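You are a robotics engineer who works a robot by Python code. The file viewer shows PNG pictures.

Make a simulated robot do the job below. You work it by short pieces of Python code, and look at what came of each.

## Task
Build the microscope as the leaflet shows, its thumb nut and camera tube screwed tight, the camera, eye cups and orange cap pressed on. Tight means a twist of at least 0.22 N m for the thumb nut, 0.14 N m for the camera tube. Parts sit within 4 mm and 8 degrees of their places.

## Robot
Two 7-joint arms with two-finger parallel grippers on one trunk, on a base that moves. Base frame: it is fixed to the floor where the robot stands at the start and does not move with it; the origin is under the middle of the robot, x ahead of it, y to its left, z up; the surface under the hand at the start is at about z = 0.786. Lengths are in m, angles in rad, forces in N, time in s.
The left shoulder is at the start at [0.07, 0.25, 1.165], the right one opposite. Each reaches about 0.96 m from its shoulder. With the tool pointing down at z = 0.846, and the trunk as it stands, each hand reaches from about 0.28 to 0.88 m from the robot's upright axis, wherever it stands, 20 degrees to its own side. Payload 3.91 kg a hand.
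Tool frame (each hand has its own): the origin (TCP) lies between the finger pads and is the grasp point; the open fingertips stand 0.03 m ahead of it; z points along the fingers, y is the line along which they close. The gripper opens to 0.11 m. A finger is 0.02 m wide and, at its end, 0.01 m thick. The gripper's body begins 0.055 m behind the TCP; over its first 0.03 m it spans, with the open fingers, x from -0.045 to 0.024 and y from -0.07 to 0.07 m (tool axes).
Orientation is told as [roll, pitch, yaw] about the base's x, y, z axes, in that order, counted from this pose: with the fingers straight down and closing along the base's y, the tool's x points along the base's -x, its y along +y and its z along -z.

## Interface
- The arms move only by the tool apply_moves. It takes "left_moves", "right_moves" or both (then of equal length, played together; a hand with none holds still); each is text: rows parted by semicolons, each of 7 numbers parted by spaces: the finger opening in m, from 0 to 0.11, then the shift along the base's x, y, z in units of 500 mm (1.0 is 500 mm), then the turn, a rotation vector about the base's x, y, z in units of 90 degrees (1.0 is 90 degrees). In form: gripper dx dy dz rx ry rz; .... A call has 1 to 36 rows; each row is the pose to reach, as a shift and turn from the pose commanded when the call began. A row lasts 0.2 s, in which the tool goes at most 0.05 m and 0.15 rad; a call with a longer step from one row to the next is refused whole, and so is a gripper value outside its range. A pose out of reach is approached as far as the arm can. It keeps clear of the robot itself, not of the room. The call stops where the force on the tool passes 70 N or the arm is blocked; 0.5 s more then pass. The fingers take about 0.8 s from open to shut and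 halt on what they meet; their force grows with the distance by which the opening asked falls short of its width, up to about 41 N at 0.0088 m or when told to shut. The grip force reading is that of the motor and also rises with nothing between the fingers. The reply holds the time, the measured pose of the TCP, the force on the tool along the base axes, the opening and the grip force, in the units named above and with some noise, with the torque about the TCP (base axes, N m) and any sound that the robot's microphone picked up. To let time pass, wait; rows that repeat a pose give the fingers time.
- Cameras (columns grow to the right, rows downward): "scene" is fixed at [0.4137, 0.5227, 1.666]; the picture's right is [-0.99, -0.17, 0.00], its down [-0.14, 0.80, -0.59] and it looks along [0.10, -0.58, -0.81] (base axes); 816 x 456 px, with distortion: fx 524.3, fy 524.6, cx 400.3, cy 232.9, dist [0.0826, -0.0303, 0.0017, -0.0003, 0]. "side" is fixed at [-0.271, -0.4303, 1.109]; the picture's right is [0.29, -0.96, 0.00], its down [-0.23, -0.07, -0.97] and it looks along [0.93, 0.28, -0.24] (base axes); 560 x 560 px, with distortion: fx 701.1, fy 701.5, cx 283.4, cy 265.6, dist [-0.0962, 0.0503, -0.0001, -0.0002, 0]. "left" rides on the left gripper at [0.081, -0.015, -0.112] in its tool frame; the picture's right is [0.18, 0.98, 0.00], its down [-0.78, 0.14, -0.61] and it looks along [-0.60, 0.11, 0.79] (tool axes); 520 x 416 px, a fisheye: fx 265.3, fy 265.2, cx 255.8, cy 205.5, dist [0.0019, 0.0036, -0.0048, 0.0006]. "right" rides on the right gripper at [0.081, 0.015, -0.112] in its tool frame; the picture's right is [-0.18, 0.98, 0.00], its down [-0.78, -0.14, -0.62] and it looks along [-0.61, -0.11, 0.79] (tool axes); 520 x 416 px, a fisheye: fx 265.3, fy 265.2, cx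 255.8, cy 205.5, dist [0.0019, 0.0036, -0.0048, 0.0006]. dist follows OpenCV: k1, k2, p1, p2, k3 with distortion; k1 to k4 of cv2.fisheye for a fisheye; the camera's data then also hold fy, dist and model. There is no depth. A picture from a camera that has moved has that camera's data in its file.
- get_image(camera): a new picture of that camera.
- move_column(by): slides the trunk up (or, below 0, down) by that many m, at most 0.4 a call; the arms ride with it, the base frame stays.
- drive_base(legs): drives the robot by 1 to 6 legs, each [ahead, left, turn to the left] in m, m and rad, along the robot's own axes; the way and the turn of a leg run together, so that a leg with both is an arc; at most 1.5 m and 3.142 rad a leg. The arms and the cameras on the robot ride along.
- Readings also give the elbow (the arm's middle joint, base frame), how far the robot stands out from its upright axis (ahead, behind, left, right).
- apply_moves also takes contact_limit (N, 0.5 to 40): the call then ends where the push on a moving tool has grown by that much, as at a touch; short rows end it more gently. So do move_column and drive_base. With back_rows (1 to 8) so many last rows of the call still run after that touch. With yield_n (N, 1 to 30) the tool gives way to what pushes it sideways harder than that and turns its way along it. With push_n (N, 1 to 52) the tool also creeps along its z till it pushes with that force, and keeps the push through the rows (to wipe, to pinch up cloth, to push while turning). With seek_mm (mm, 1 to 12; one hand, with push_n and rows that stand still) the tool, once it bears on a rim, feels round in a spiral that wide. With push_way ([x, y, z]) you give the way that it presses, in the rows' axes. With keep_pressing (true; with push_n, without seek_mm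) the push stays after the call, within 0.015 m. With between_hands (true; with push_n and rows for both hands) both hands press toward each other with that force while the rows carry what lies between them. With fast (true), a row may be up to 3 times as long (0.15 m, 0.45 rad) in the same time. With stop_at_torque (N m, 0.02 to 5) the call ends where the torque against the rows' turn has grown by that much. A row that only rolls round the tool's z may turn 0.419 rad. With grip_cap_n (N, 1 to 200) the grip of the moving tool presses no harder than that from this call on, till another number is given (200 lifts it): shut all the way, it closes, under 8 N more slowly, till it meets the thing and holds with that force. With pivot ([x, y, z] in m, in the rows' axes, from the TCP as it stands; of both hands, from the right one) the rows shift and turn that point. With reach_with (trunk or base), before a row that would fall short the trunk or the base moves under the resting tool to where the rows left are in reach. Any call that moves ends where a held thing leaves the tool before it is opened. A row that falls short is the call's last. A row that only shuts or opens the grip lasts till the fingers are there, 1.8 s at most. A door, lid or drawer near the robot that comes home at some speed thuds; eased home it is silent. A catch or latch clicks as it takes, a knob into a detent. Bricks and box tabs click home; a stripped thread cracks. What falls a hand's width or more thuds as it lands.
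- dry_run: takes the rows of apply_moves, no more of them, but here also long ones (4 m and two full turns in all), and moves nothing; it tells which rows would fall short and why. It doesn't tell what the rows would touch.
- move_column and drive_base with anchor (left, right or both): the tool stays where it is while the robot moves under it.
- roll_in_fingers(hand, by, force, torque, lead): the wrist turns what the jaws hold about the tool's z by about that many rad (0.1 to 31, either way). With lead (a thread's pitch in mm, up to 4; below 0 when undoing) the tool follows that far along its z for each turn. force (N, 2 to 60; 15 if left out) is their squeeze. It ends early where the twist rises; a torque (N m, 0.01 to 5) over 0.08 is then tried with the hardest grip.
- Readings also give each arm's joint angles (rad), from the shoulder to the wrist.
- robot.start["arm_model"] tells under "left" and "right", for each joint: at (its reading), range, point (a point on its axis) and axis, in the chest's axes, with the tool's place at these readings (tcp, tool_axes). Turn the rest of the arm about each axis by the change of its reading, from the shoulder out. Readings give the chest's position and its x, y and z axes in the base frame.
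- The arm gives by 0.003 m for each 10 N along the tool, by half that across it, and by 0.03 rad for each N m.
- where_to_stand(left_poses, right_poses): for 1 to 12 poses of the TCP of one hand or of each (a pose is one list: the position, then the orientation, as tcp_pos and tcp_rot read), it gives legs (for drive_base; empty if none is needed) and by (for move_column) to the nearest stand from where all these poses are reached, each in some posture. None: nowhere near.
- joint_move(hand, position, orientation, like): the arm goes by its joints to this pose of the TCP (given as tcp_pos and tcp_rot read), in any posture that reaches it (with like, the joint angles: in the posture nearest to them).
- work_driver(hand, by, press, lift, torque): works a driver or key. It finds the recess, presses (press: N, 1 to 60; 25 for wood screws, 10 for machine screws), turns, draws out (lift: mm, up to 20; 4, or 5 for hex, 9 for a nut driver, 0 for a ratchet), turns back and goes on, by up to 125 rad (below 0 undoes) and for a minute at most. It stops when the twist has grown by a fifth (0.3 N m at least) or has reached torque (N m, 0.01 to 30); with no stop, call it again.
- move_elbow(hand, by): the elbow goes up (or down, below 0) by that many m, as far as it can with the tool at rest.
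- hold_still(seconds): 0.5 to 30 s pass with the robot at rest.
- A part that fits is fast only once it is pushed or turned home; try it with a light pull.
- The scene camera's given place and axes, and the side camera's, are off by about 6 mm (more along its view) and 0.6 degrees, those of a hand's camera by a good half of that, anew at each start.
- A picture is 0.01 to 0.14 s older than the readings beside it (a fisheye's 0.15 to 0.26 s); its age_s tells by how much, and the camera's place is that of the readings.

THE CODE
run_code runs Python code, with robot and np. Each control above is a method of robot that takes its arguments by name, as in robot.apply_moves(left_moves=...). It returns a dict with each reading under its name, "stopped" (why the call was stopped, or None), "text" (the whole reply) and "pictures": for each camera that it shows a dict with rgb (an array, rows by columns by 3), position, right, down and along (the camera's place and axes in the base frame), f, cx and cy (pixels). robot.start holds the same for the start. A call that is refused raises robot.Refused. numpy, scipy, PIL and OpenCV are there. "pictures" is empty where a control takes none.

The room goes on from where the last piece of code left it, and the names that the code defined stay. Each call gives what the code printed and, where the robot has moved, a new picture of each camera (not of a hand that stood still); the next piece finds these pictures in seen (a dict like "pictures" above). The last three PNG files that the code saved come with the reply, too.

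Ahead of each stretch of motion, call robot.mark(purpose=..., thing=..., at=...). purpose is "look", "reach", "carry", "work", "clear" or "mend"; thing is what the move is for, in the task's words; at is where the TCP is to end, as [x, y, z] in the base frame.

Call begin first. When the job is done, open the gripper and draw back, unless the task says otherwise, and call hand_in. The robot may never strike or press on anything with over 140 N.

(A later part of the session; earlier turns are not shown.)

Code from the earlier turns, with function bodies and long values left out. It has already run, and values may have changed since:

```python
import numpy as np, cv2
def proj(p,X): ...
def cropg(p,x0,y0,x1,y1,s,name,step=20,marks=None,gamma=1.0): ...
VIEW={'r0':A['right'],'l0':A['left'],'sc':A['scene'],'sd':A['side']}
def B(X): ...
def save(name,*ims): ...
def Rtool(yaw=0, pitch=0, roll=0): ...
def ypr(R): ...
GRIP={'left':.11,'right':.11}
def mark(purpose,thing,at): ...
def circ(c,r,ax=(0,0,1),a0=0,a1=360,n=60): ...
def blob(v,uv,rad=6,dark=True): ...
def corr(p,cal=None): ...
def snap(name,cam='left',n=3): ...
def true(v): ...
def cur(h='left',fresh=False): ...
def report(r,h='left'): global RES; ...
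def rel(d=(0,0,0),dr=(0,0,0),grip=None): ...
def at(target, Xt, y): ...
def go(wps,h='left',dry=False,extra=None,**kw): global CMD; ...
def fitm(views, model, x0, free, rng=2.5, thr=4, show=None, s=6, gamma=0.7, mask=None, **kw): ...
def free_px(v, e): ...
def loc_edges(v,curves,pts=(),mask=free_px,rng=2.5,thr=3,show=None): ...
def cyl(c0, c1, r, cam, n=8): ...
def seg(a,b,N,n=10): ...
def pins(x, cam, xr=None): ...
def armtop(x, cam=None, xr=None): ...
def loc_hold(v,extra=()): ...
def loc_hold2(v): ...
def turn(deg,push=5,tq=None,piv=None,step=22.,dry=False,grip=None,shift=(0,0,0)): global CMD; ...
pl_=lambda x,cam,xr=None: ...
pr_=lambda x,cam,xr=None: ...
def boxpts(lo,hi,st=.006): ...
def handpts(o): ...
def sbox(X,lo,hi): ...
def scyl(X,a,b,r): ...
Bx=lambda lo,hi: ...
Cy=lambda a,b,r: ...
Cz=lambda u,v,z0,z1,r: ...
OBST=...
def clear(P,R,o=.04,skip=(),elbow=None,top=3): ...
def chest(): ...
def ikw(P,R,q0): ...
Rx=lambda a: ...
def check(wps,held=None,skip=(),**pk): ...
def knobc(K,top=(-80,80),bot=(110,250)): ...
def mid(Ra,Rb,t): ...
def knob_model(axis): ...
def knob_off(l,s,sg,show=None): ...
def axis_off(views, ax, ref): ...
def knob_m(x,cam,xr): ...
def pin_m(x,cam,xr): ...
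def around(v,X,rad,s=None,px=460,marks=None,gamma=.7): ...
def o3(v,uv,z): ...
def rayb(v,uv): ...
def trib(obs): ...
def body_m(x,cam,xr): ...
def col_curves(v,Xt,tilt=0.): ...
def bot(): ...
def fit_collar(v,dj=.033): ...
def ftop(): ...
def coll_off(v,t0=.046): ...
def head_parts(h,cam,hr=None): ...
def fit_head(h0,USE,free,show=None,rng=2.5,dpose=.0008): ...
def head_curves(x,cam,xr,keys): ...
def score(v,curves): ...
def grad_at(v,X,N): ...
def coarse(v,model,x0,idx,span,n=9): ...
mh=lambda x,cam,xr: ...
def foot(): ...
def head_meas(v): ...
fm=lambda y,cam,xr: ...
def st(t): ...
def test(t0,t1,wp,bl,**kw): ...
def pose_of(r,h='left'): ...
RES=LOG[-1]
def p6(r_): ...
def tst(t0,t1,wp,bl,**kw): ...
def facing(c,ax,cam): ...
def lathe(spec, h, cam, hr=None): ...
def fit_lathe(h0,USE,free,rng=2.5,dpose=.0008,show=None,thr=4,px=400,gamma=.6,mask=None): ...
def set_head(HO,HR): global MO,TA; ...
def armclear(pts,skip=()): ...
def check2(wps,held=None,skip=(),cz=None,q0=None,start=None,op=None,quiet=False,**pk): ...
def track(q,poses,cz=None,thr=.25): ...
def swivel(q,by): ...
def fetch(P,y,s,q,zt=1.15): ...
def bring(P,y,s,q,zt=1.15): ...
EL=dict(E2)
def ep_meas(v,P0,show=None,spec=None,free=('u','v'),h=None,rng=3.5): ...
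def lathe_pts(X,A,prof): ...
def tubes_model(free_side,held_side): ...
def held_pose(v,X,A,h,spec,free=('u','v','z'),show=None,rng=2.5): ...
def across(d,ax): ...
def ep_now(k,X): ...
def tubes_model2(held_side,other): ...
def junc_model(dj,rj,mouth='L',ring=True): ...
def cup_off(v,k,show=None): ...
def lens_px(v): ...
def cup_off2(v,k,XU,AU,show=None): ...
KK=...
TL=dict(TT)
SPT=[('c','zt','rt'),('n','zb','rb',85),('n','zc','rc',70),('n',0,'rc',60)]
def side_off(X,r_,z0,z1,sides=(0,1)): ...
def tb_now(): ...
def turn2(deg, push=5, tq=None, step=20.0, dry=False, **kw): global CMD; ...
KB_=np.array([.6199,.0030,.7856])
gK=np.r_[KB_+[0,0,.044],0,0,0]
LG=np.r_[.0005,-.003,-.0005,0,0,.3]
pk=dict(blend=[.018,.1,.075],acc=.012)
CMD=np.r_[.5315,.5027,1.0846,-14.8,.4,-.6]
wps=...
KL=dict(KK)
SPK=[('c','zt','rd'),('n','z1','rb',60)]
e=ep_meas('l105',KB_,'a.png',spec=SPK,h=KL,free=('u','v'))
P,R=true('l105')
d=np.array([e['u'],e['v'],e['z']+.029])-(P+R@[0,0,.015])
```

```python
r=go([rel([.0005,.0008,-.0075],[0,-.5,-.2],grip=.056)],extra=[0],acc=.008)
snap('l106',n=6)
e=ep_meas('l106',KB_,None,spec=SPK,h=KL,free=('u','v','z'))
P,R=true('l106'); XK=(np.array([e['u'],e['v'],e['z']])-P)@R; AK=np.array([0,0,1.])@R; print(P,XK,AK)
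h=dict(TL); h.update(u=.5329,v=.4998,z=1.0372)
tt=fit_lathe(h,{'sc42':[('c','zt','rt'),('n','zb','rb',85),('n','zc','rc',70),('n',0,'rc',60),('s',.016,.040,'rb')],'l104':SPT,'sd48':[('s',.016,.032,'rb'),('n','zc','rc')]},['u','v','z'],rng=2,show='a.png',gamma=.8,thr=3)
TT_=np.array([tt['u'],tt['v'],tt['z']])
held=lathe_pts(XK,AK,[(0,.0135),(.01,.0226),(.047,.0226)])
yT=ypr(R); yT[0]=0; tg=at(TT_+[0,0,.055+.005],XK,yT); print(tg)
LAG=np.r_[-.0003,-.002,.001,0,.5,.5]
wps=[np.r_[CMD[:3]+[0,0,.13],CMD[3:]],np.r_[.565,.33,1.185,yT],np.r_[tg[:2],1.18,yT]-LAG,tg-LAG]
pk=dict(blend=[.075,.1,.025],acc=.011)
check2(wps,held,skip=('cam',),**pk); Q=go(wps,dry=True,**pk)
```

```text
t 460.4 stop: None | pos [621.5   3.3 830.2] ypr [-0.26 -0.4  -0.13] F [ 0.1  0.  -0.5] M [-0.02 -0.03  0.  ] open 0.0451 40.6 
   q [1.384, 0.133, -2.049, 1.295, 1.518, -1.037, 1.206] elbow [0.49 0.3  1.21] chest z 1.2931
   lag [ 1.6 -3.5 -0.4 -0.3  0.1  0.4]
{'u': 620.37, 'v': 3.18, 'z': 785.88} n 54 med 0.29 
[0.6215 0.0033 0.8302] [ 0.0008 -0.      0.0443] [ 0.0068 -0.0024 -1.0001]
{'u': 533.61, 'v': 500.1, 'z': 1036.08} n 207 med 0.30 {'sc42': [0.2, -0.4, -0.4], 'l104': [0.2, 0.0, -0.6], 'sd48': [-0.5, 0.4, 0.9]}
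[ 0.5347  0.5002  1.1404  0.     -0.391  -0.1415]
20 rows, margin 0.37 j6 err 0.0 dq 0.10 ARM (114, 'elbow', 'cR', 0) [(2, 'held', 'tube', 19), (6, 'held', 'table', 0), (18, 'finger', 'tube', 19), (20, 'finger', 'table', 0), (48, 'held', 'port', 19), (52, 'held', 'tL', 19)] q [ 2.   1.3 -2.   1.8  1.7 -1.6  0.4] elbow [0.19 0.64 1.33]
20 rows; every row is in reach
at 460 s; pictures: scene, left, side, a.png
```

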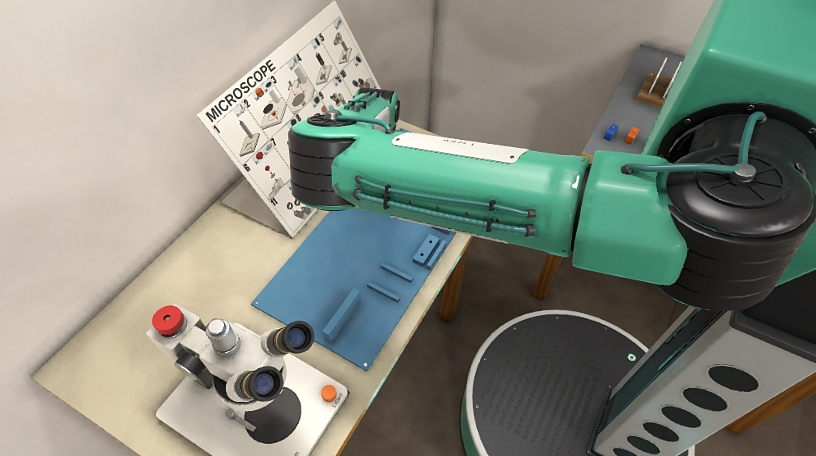

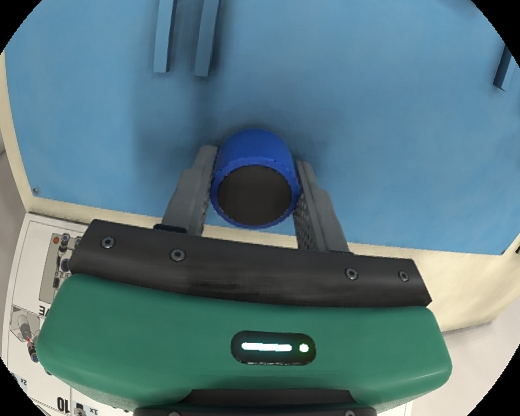

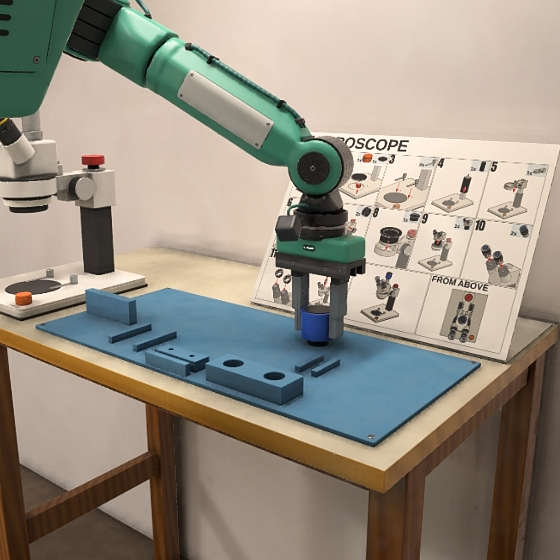

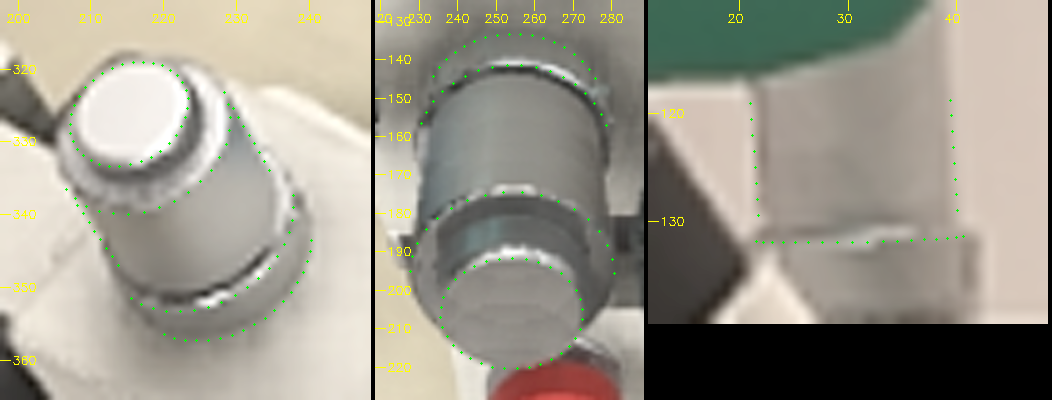

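```python
TT_=np.array([.5334,.5000,1.0370]); tg=at(TT_+[0,0,.062],XK,yT); LAG=np.r_[0,-.002,.0005,0,.2,.4]
wps=[np.r_[CMD[:3]+[0,0,.13],CMD[3:]],np.r_[.565,.33,1.19,yT],np.r_[tg[:2],1.185,yT]-LAG,tg-LAG]
mark('carry','camera',tg[:3]-[0,0,.015])
r=go(wps,extra=[0,0],**pk)
snap('l107',n=6); snap('sd49','side',n=8); snap('sc43','scene',n=4)
c,a=held_pose('l107',XK,AK,KL,SPK,free=('u','v'))
h=dict(TL); h.update(u=TT_[0],v=TT_[1],z=TT_[2])
t1=fit_lathe(h,{'l107':[('n','zc','rc',70),('n',0,'rc',60),('s',.015,.034,'rb')]},['u','v'],rng=2.5,dpose=1e-6,show='a.png',gamma=.8,thr=2.5,px=500)
print('cam - tube',np.round((c-[t1['u'],t1['v'],TT_[2]+.055])*1000,2),'axis',a)
cropg(VIEW['l107'],190,60,320,240,5,'b.png',10,gamma=.8)
```

```text
t 465.5 stop: None | pos [ 536.2  499.9 1142.5] ypr [-0.38 -0.11 -0.22] F [ 0.5 -0.  -1.4] M [ 0.01 -0.01  0.  ] open 0.0451 41.0 
   q [1.981, 1.354, -1.946, 1.838, 1.662, -1.573, 0.45] elbow [0.19 0.65 1.33] chest z 1.2966
   lag [ 1.7 -2.3 -0.4 -0.4  0.5  0.3]
{'u': 535.42, 'v': 499.67} n 54 med 0.31 
  held in tool [ 0.71 -0.04 44.34] [ 0.007 -0.002 -1.   ]
{'u': 532.66, 'v': 498.63} n 47 med 0.40 
cam - tube [2.76 1.03 6.11] axis [-0.0042  0.0012  1.    ]
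at 466 s; pictures: scene, left, side, a.png, b.png
```

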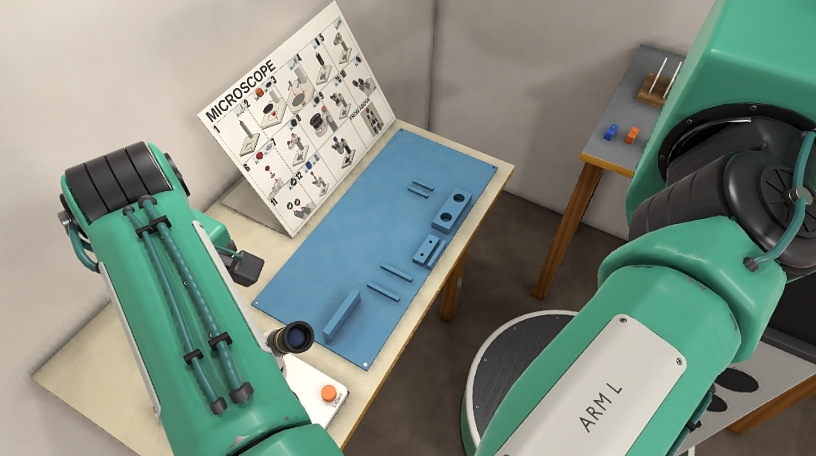

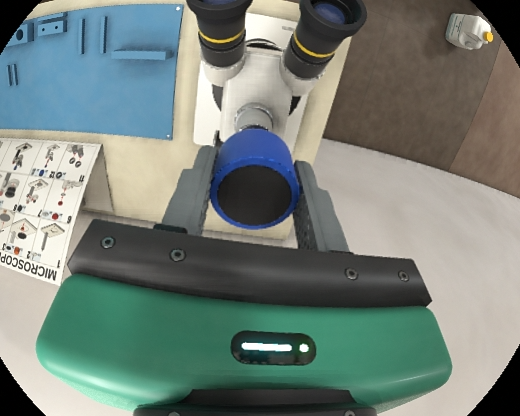

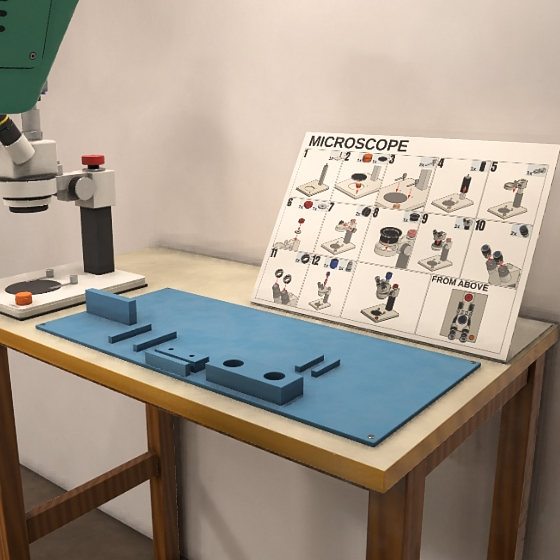

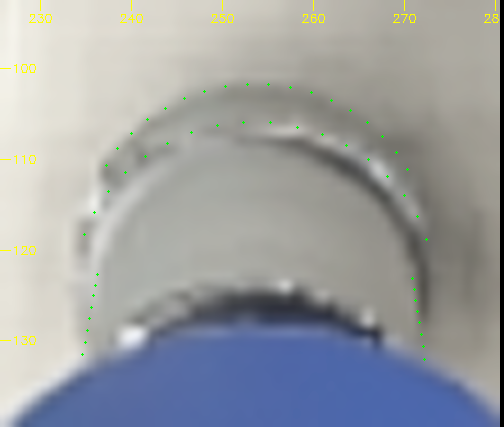

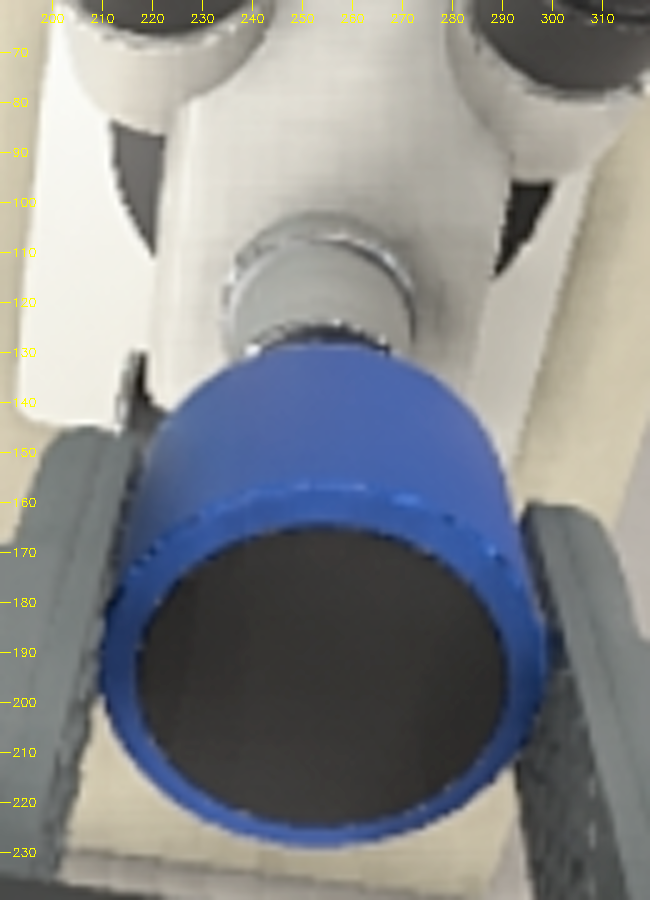

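```python
t2=fit_lathe(h,{'l107':[('n','zb','rb',45)]},['u','v'],rng=3,dpose=1e-6,show='a.png',gamma=.8,thr=2.5,px=500)
print('cam - tube',np.round((c-[t2['u'],t2['v'],TT_[2]+.055])*1000,2))
# the same features in the picture taken when the fingers were centred on the tube
h4=dict(h); P4,R4=true('l104')
for sp in ([('n','zb','rb',45)],[('n','zc','rc',70),('n',0,'rc',60)],[('c','zt','rt')]):
    e=fit_lathe(h4,{'l104':sp},['u','v'],rng=3,dpose=1e-6,thr=2.5)
print(P4)
q=corr(VIEW['sd49'])
cropg(VIEW['sd49'],0,70,70,150,9,'b.png',10,gamma=.8,marks=[proj(q,B(X)) for X in(circ(c,.0134)[0],circ(c+a*.011,.0226)[0],circ(TT_+[0,0,.047],.014)[0])])
```

```text
{'u': 533.73, 'v': 499.79} n 18 med 0.29 
cam - tube [ 1.7  -0.12  6.11]
{'u': 533.23, 'v': 500.38} n 17 med 0.15 
{'u': 533.11, 'v': 500.2} n 28 med 0.19 
{'u': 532.56, 'v': 500.09} n 32 med 0.36 
[0.5313 0.5001 1.0846]
at 466 s; pictures: a.png, b.png
```

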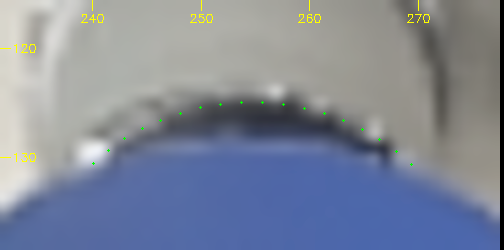

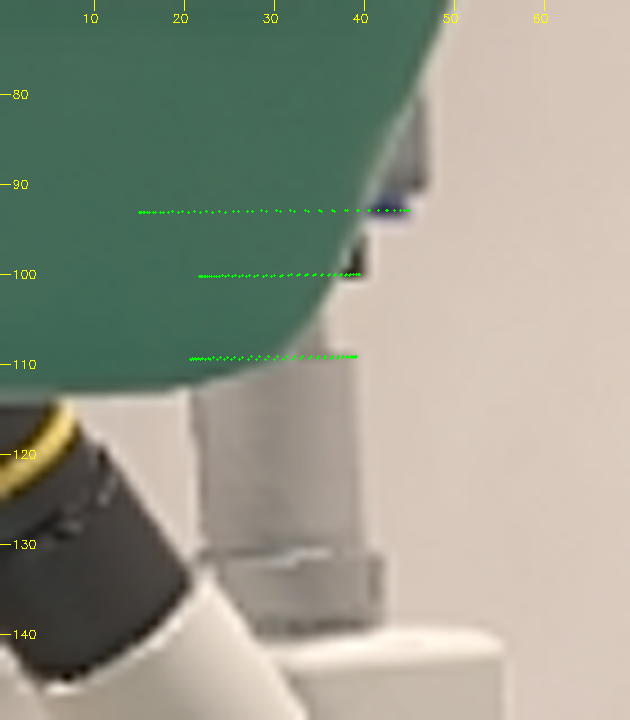

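```python
a_=rel([-.0025,-.0004,-.003],[0,-.2,0]); c_=a_.copy(); c_[2]-=.0155
mark('work','camera',c_)
r=go([a_,c_],v=.003,acc=.002,blend=.0008,contact_limit=9)
def ck_now():
    c=cur(); return np.round((c[:3]+Rtool(*c[3:6])@XK-TT_-[0,0,.047])*1000,1)
print(ck_now())
snap('sd50','side',n=8); cropg(VIEW['sd50'],0,70,70,150,9,'b.png',10,gamma=.8)
```

```text
t 467.9 stop: stopped in row 8 (left hand): the force on the tool changed by as much as was asked; the commanded pose now lies on the row's line, as far along as the tool got | pos [ 533.5  499.7 1128.5] ypr [-0.36  0.14 -0.08] F [3.  0.6 0.2] M [ 0.06 -0.15  0.01] open 0.0451 41.2 
   q [2.032, 1.361, -2.028, 1.852, 1.656, -1.534, 0.452] elbow [0.19 0.64 1.33] chest z 1.2935
   > heard: snap
   > stopped in row 8 (left hand): the force on the tool changed by as much as was asked; the commanded pose now lies on the row's line, as far along as the tool got
[-0.6 -0.4  0.2]
at 468 s; pictures: scene, left, side, b.png
```

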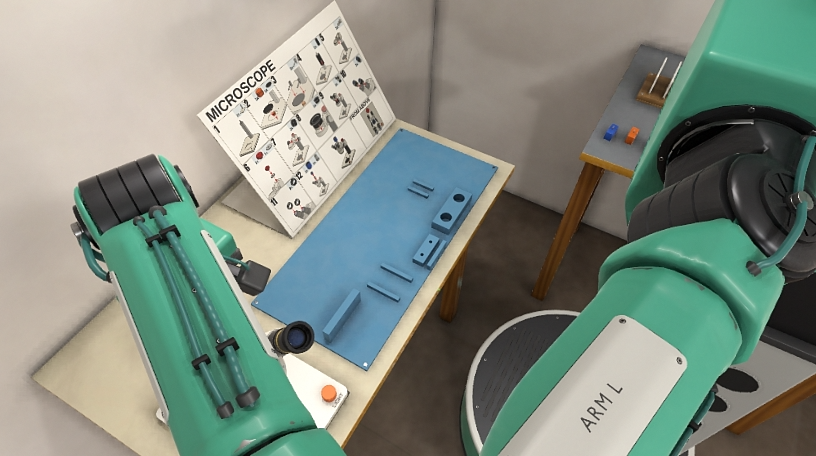

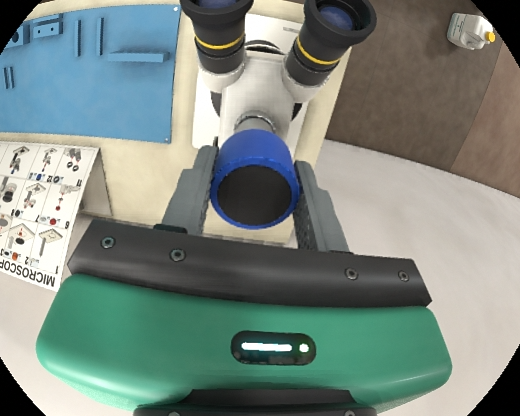

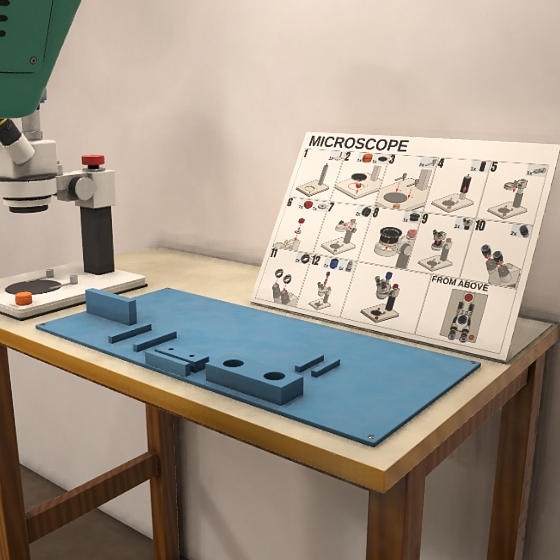

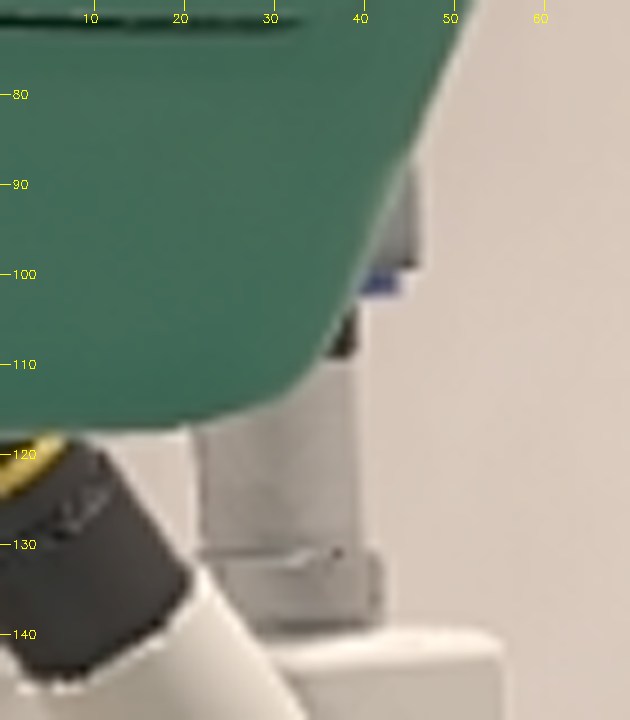

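```python
r=go([rel([.0003,0,.003])],v=.002,acc=.002,contact_limit=4); print(ck_now())
snap('sd51','side',n=8); cropg(VIEW['sd51'],0,70,70,150,9,'b.png',10,gamma=.8)
```

```text
t 469.0 stop: stopped in row 2 (left hand): the force on the tool changed by as much as was asked; the commanded pose now lies on the row's line, as far along as the tool got | pos [ 533.7  499.9 1128.7] ypr [-0.5   0.07 -0.02] F [ 1.5  0.2 -1.1] M [ 0.15 -0.24 -0.08] open 0.0451 40.7 
   q [2.028, 1.36, -2.025, 1.852, 1.658, -1.536, 0.45] elbow [0.19 0.64 1.33] chest z 1.2936
   > stopped in row 2 (left hand): the force on the tool changed by as much as was asked; the commanded pose now lies on the row's line, as far along as the tool got
[-0.4 -0.2  0.3]
at 469 s; pictures: scene, side, b.png
```

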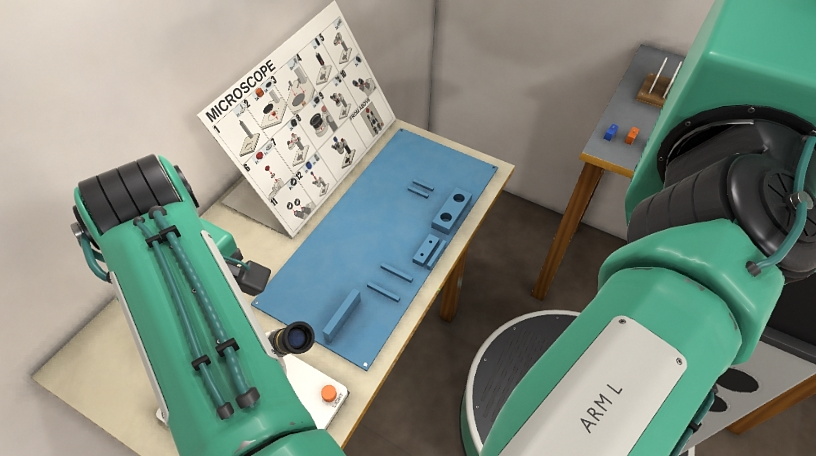

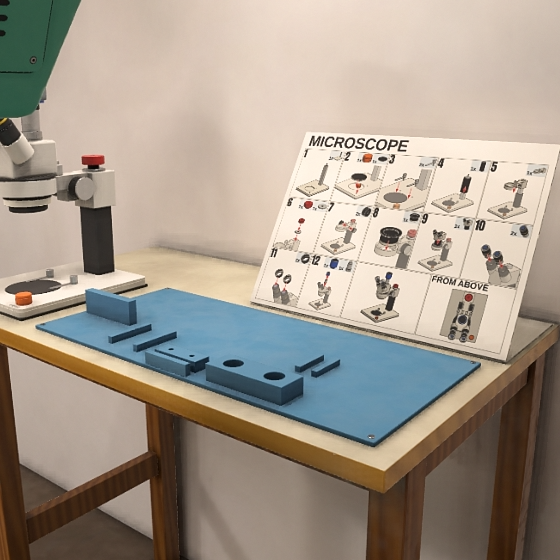

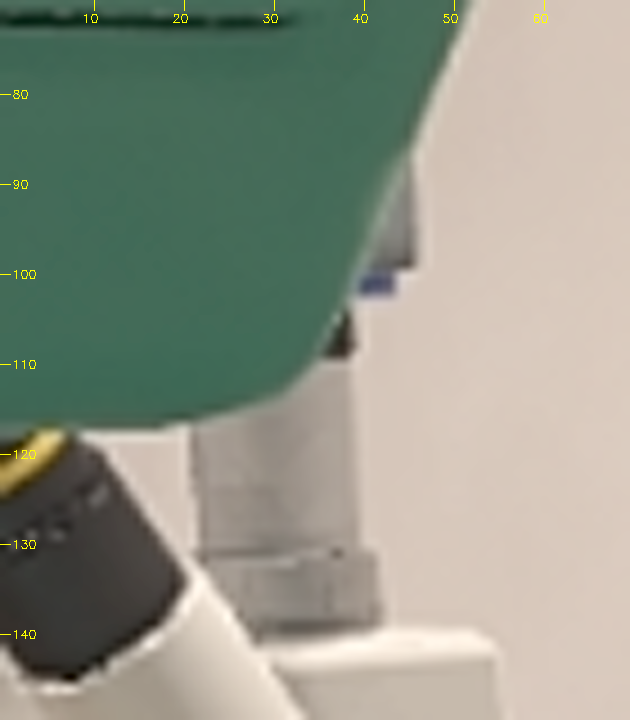

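```python
OBST['cam']=Cz(.5334,.5,1.084,1.132,.023)
G0=GRIP['left']; GRIP['left']=.064
wps=[np.r_[CMD[:3]+[0,0,.075],CMD[3:],.066],np.r_[.53,.17,1.19,0,0,0,.11]]
pk=dict(blend=[.022],acc=.012)
check2(wps,**pk); Q=go(wps,dry=True,**pk); GRIP['left']=G0
```

```text
13 rows, margin 0.33 j6 err 0.0 dq 0.10 ARM (140, 'fore', 'cam', 0) [(8, 'finger', 'cam', 0), (19, 'finger', 'tube', 0), (101, 'finger', 'cR', 6), (140, 'fore', 'cam', 0), (163, 'fore', 'cL', 0), (193, 'finger', 'eR', 9)] q [ 2.   0.7 -1.9  2.   1.9 -1.4  1.2] elbow [0.38 0.51 1.43]
13 rows; every row is in reach
at 469 s; pictures: scene, side
```

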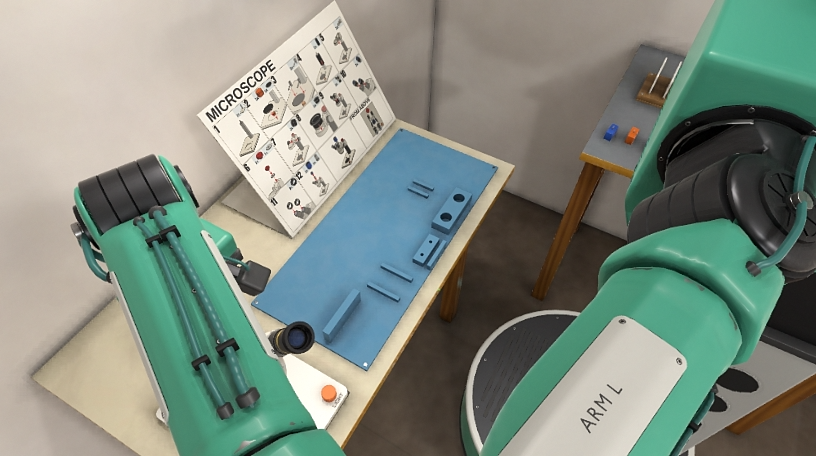

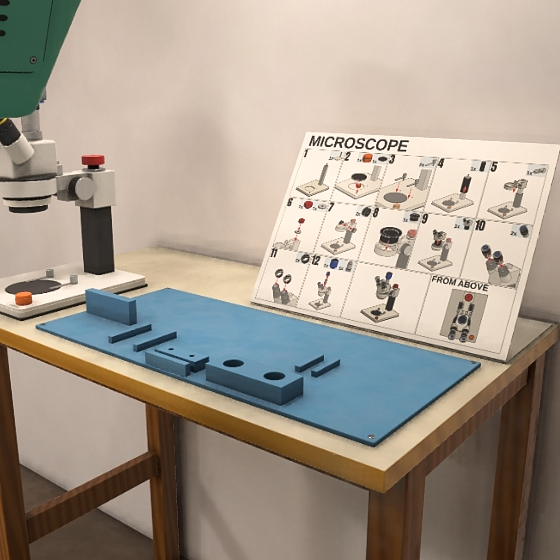

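```python
wps=[np.r_[CMD[:3]+[0,0,.075],CMD[3:],.066],np.r_[.54,.36,1.205,0,0,0,.09],np.r_[.53,.08,1.14,0,0,0,.11]]
pk=dict(blend=[.022,.08],acc=.012)
mark('clear','camera',wps[-1])
r=go([rel(grip=.064)],n=1)
snap('l108',n=4)
check2(wps,**pk)
r=go(wps,**pk)
snap('sc44','scene',n=8); snap('sd52','side',n=8); snap('l109',n=3)
save('a.png',cropg(VIEW['sc44'],135,280,360,456,5,None,0,gamma=.8))
save('b.png',cropg(VIEW['sd52'],0,60,160,335,4,None,0,gamma=.8),cropg(VIEW['l108'],160,0,400,250,4,None,0,gamma=.8))
```

```text
t 469.6 stop: None | pos [ 531.3  500.3 1130. ] ypr [ 0.1  -0.32 -0.37] F [-0.3 -1.  -0.9] M [-0.02 -0.01  0.  ] open 0.0639 0.0 
   q [2.028, 1.358, -2.025, 1.848, 1.665, -1.541, 0.456] elbow [0.19 0.64 1.33] chest z 1.2936
   lag [-0.7 -1.5  1.2  0.1  0.5  0.2]
15 rows, margin 0.33 j6 err 0.0 dq 0.10 ARM (140, 'fore', 'cam', 0) [(8, 'finger', 'cam', 0), (20, 'finger', 'tube', 0), (118, 'finger', 'cR', 6), (140, 'fore', 'cam', 0), (163, 'fore', 'cL', 0), (201, 'finger', 'eR', 9)] q [ 1.9  0.5 -1.9  1.9  1.8 -1.3  1.4] elbow [0.44 0.43 1.42]
t 473.7 stop: None | pos [ 530.9   77.4 1139. ] ypr [-0.06  0.39  0.39] F [-0.3 -0.1 -0.2] M [ 0.   -0.03  0.01] open 0.108 0.2 
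   q [1.927, 0.478, -1.885, 1.957, 1.806, -1.33, 1.388] elbow [0.44 0.43 1.42] chest z 1.2953
   lag [ 0.9 -2.6 -1.  -0.1  0.4  0.4]
at 474 s; pictures: scene, left, side, a.png, b.png
```

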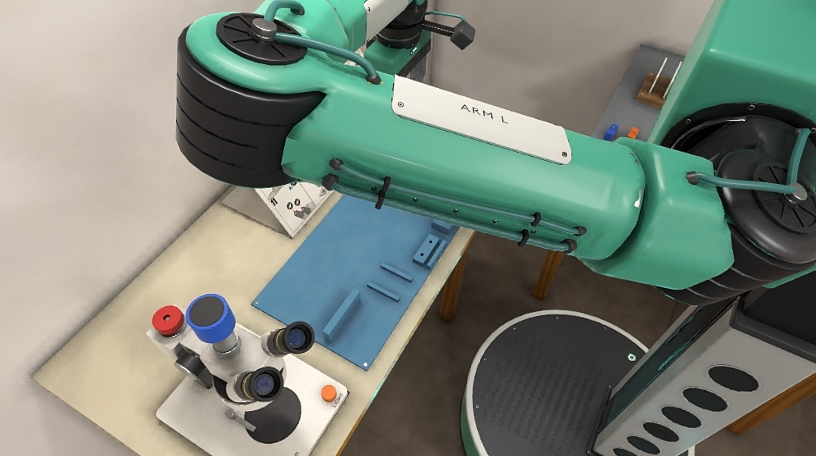

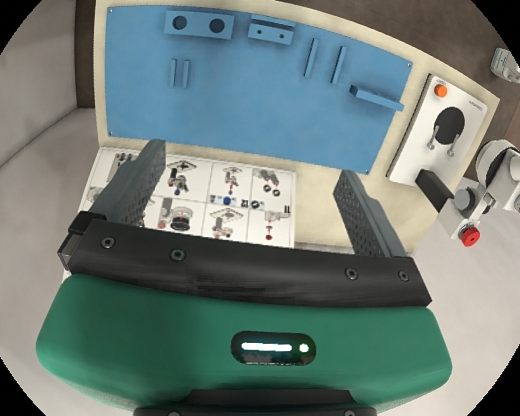

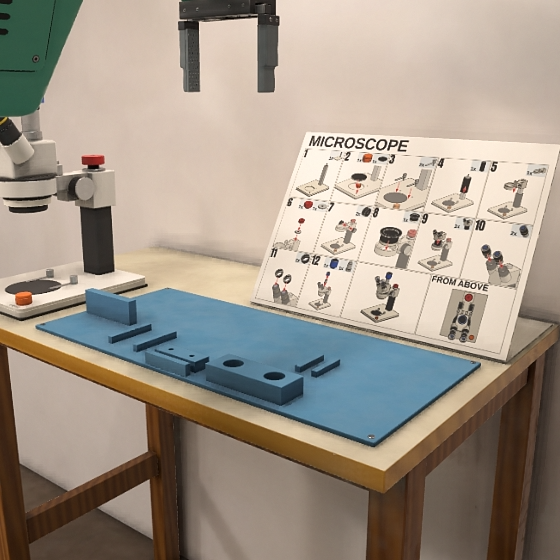

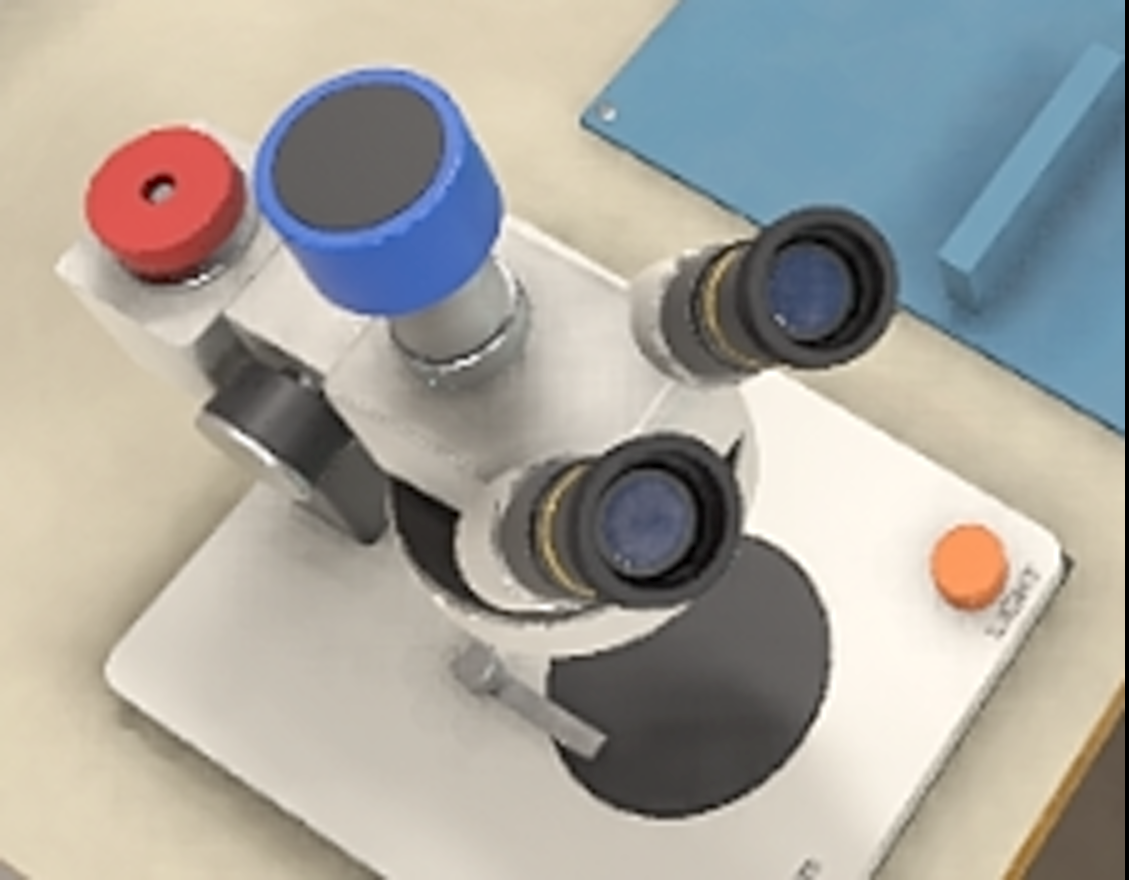

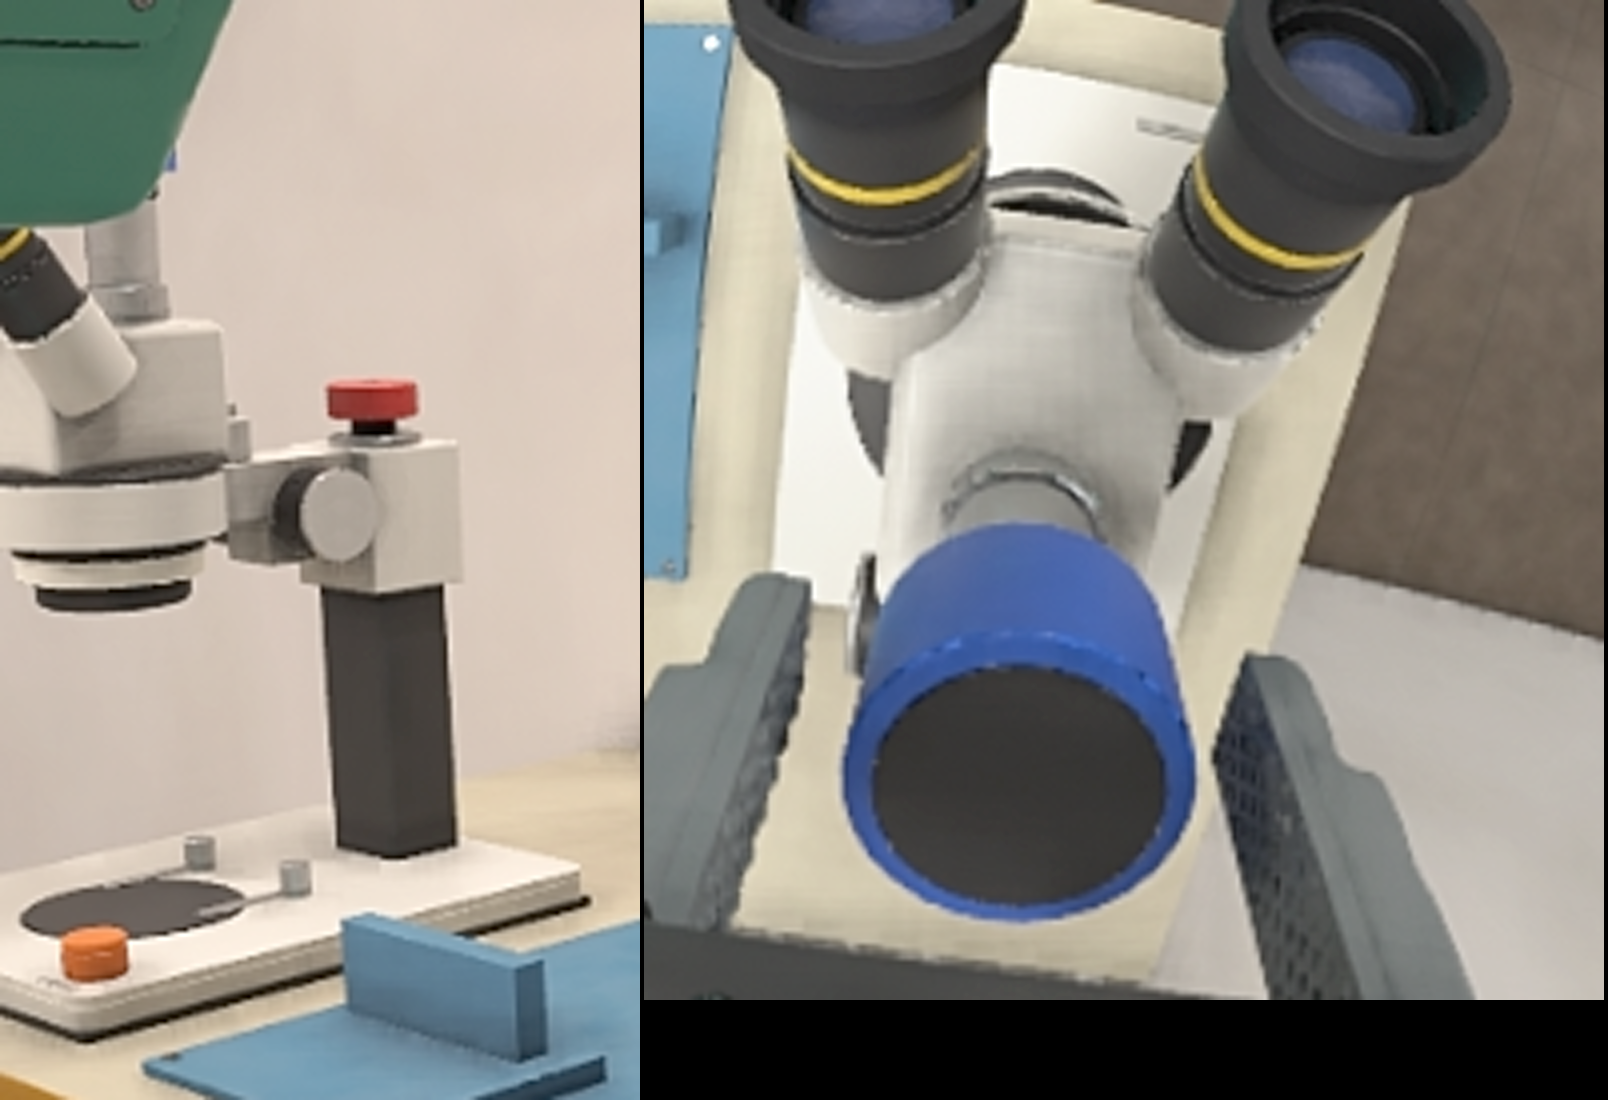

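```python
axk=np.array([0,1.,0])
for v in ('sc27','sc44'): xk=fitm([v],knob_m,[.6013,.5222,.9562],[0,1],rng=2)
def kface(x,cam,xr): return [circ(x[:3],.018,(0,1,0),n=36)]
for v in ('sd24','sd52'): fitm([v],kface,[.6013,.4635,.9565],[1,2],rng=2)
# head, eyepieces, cups, camera in the last pictures
for k in 'RL':
    h=dict(EL); h.update(u=MO[k][0],v=MO[k][1],z=MO[k][2],au=TA[0]/10,av=TA[1]/10,zu=.0285+.0164,ru=.0147,ro=.0185)
    e=fit_lathe(h,{'sc44':[('c','zt','rl'),('c','zu','ru'),('f','zu','ro')],'l108':[('n',0,'rb',45),('s',.011,.024,'rb'),('n','zu','ro',45)],'l103':[('s',.011,.024,'rb'),('n','zu','ro',45)] if k=='R' else [('s',.011,.024,'rb')]},['u','v','z'],rng=2.5)
    print(k,across(np.array([e['u'],e['v'],e['z']])-MO[k],TA))
h=dict(KL); h.update(u=.5334,v=.5,z=1.084)
e=fit_lathe(h,{'sc44':[('c','zt','rd'),('n','z1','rb',60),('s',.014,.042,'rb')],'l108':SPK},['u','v','z'],rng=2.5)
for v in ('sc3','sc44'): print(v,np.round(blob(v,(328.5,393),9,dark=True),2) if v!='sc3' else '')
d=np.abs(VIEW['sd52']['rgb'].astype(float)-VIEW['sd24']['rgb']).mean(2)
save('a.png',cropg(np.dstack([np.clip(d*6,0,255).astype(np.uint8)]*3),0,100,200,340,3.5,None,20),cropg(VIEW['l103'],300,95,460,255,5,None,0,gamma=.6))
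```

```text
model [602.05 521.43 956.2 ] n 54 med res 0.20
model [600.95 521.17 956.2 ] n 59 med res 0.19
model [601.3  464.98 955.68] n 30 med res 0.38
model [601.3  463.41 955.83] n 35 med res 0.40
{'u': 461.99, 'v': 465.34, 'z': 1062.02} n 136 med 0.20 {'sc44': [-0.4, -1.1, 0.2], 'l108': [1.0, 0.4, 0.2], 'l103': [-0.6, 0.7, -0.4]}
R [-1.2  -0.69 -0.93]
{'u': 459.6, 'v': 526.92, 'z': 1061.18} n 105 med 0.19 {'sc44': [-0.5, -1.0, -0.4], 'l108': [0.3, 0.5, 0.2], 'l103': [0.2, 0.5, 0.2]}
L [-1.95 -1.06 -1.43]
{'u': 531.67, 'v': 499.81, 'z': 1085.15} n 122 med 0.10 {'sc44': [0.1, -0.1, 0.0], 'l108': [-0.1, 0.1, -0.0]}
sc3 
sc44 [328.55 393.8 ]
at 474 s; pictures: a.png
```

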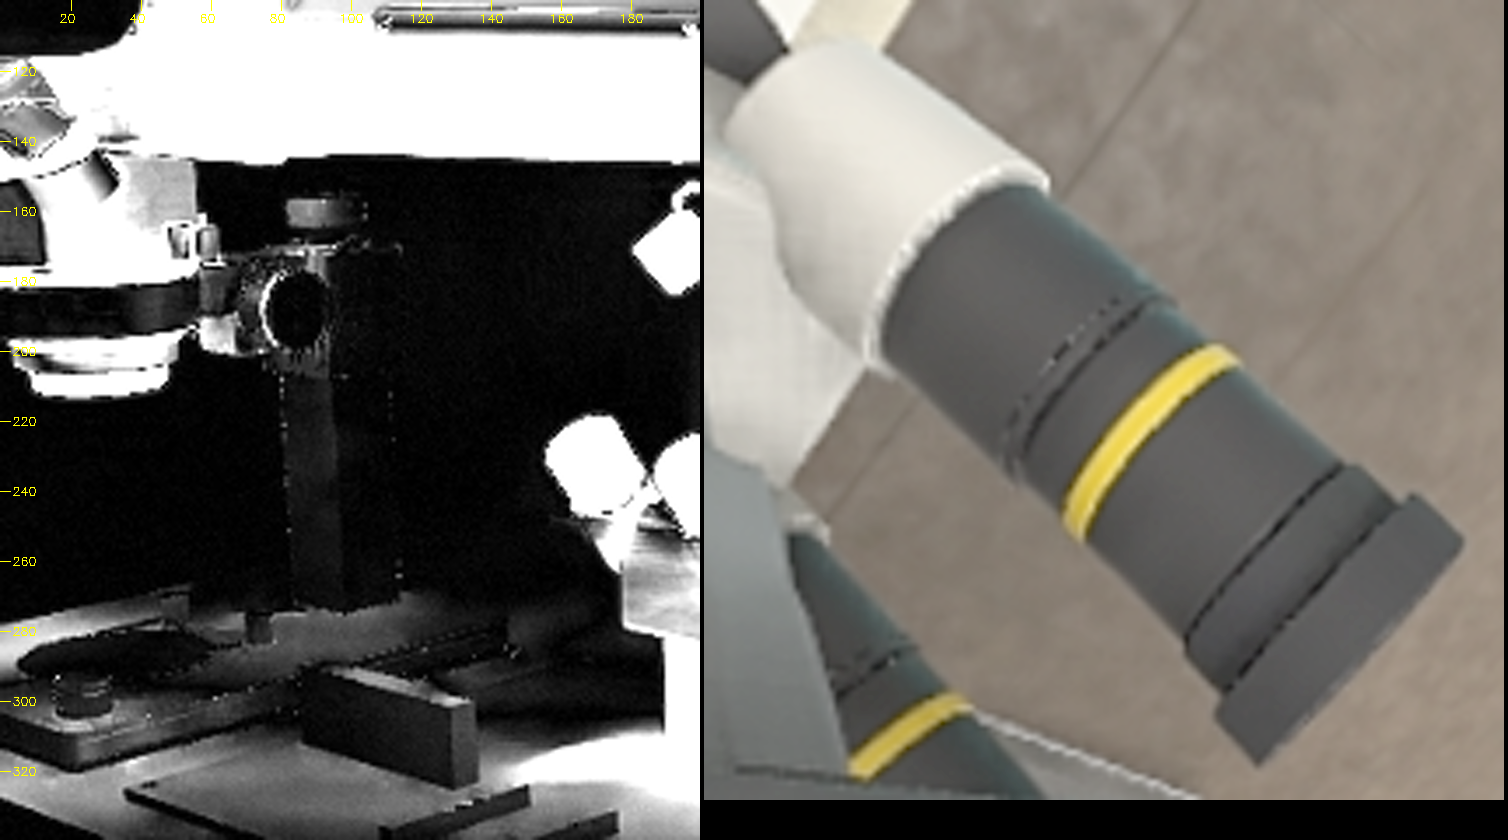

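Request:
hand_in()

```text
Handed in.
```

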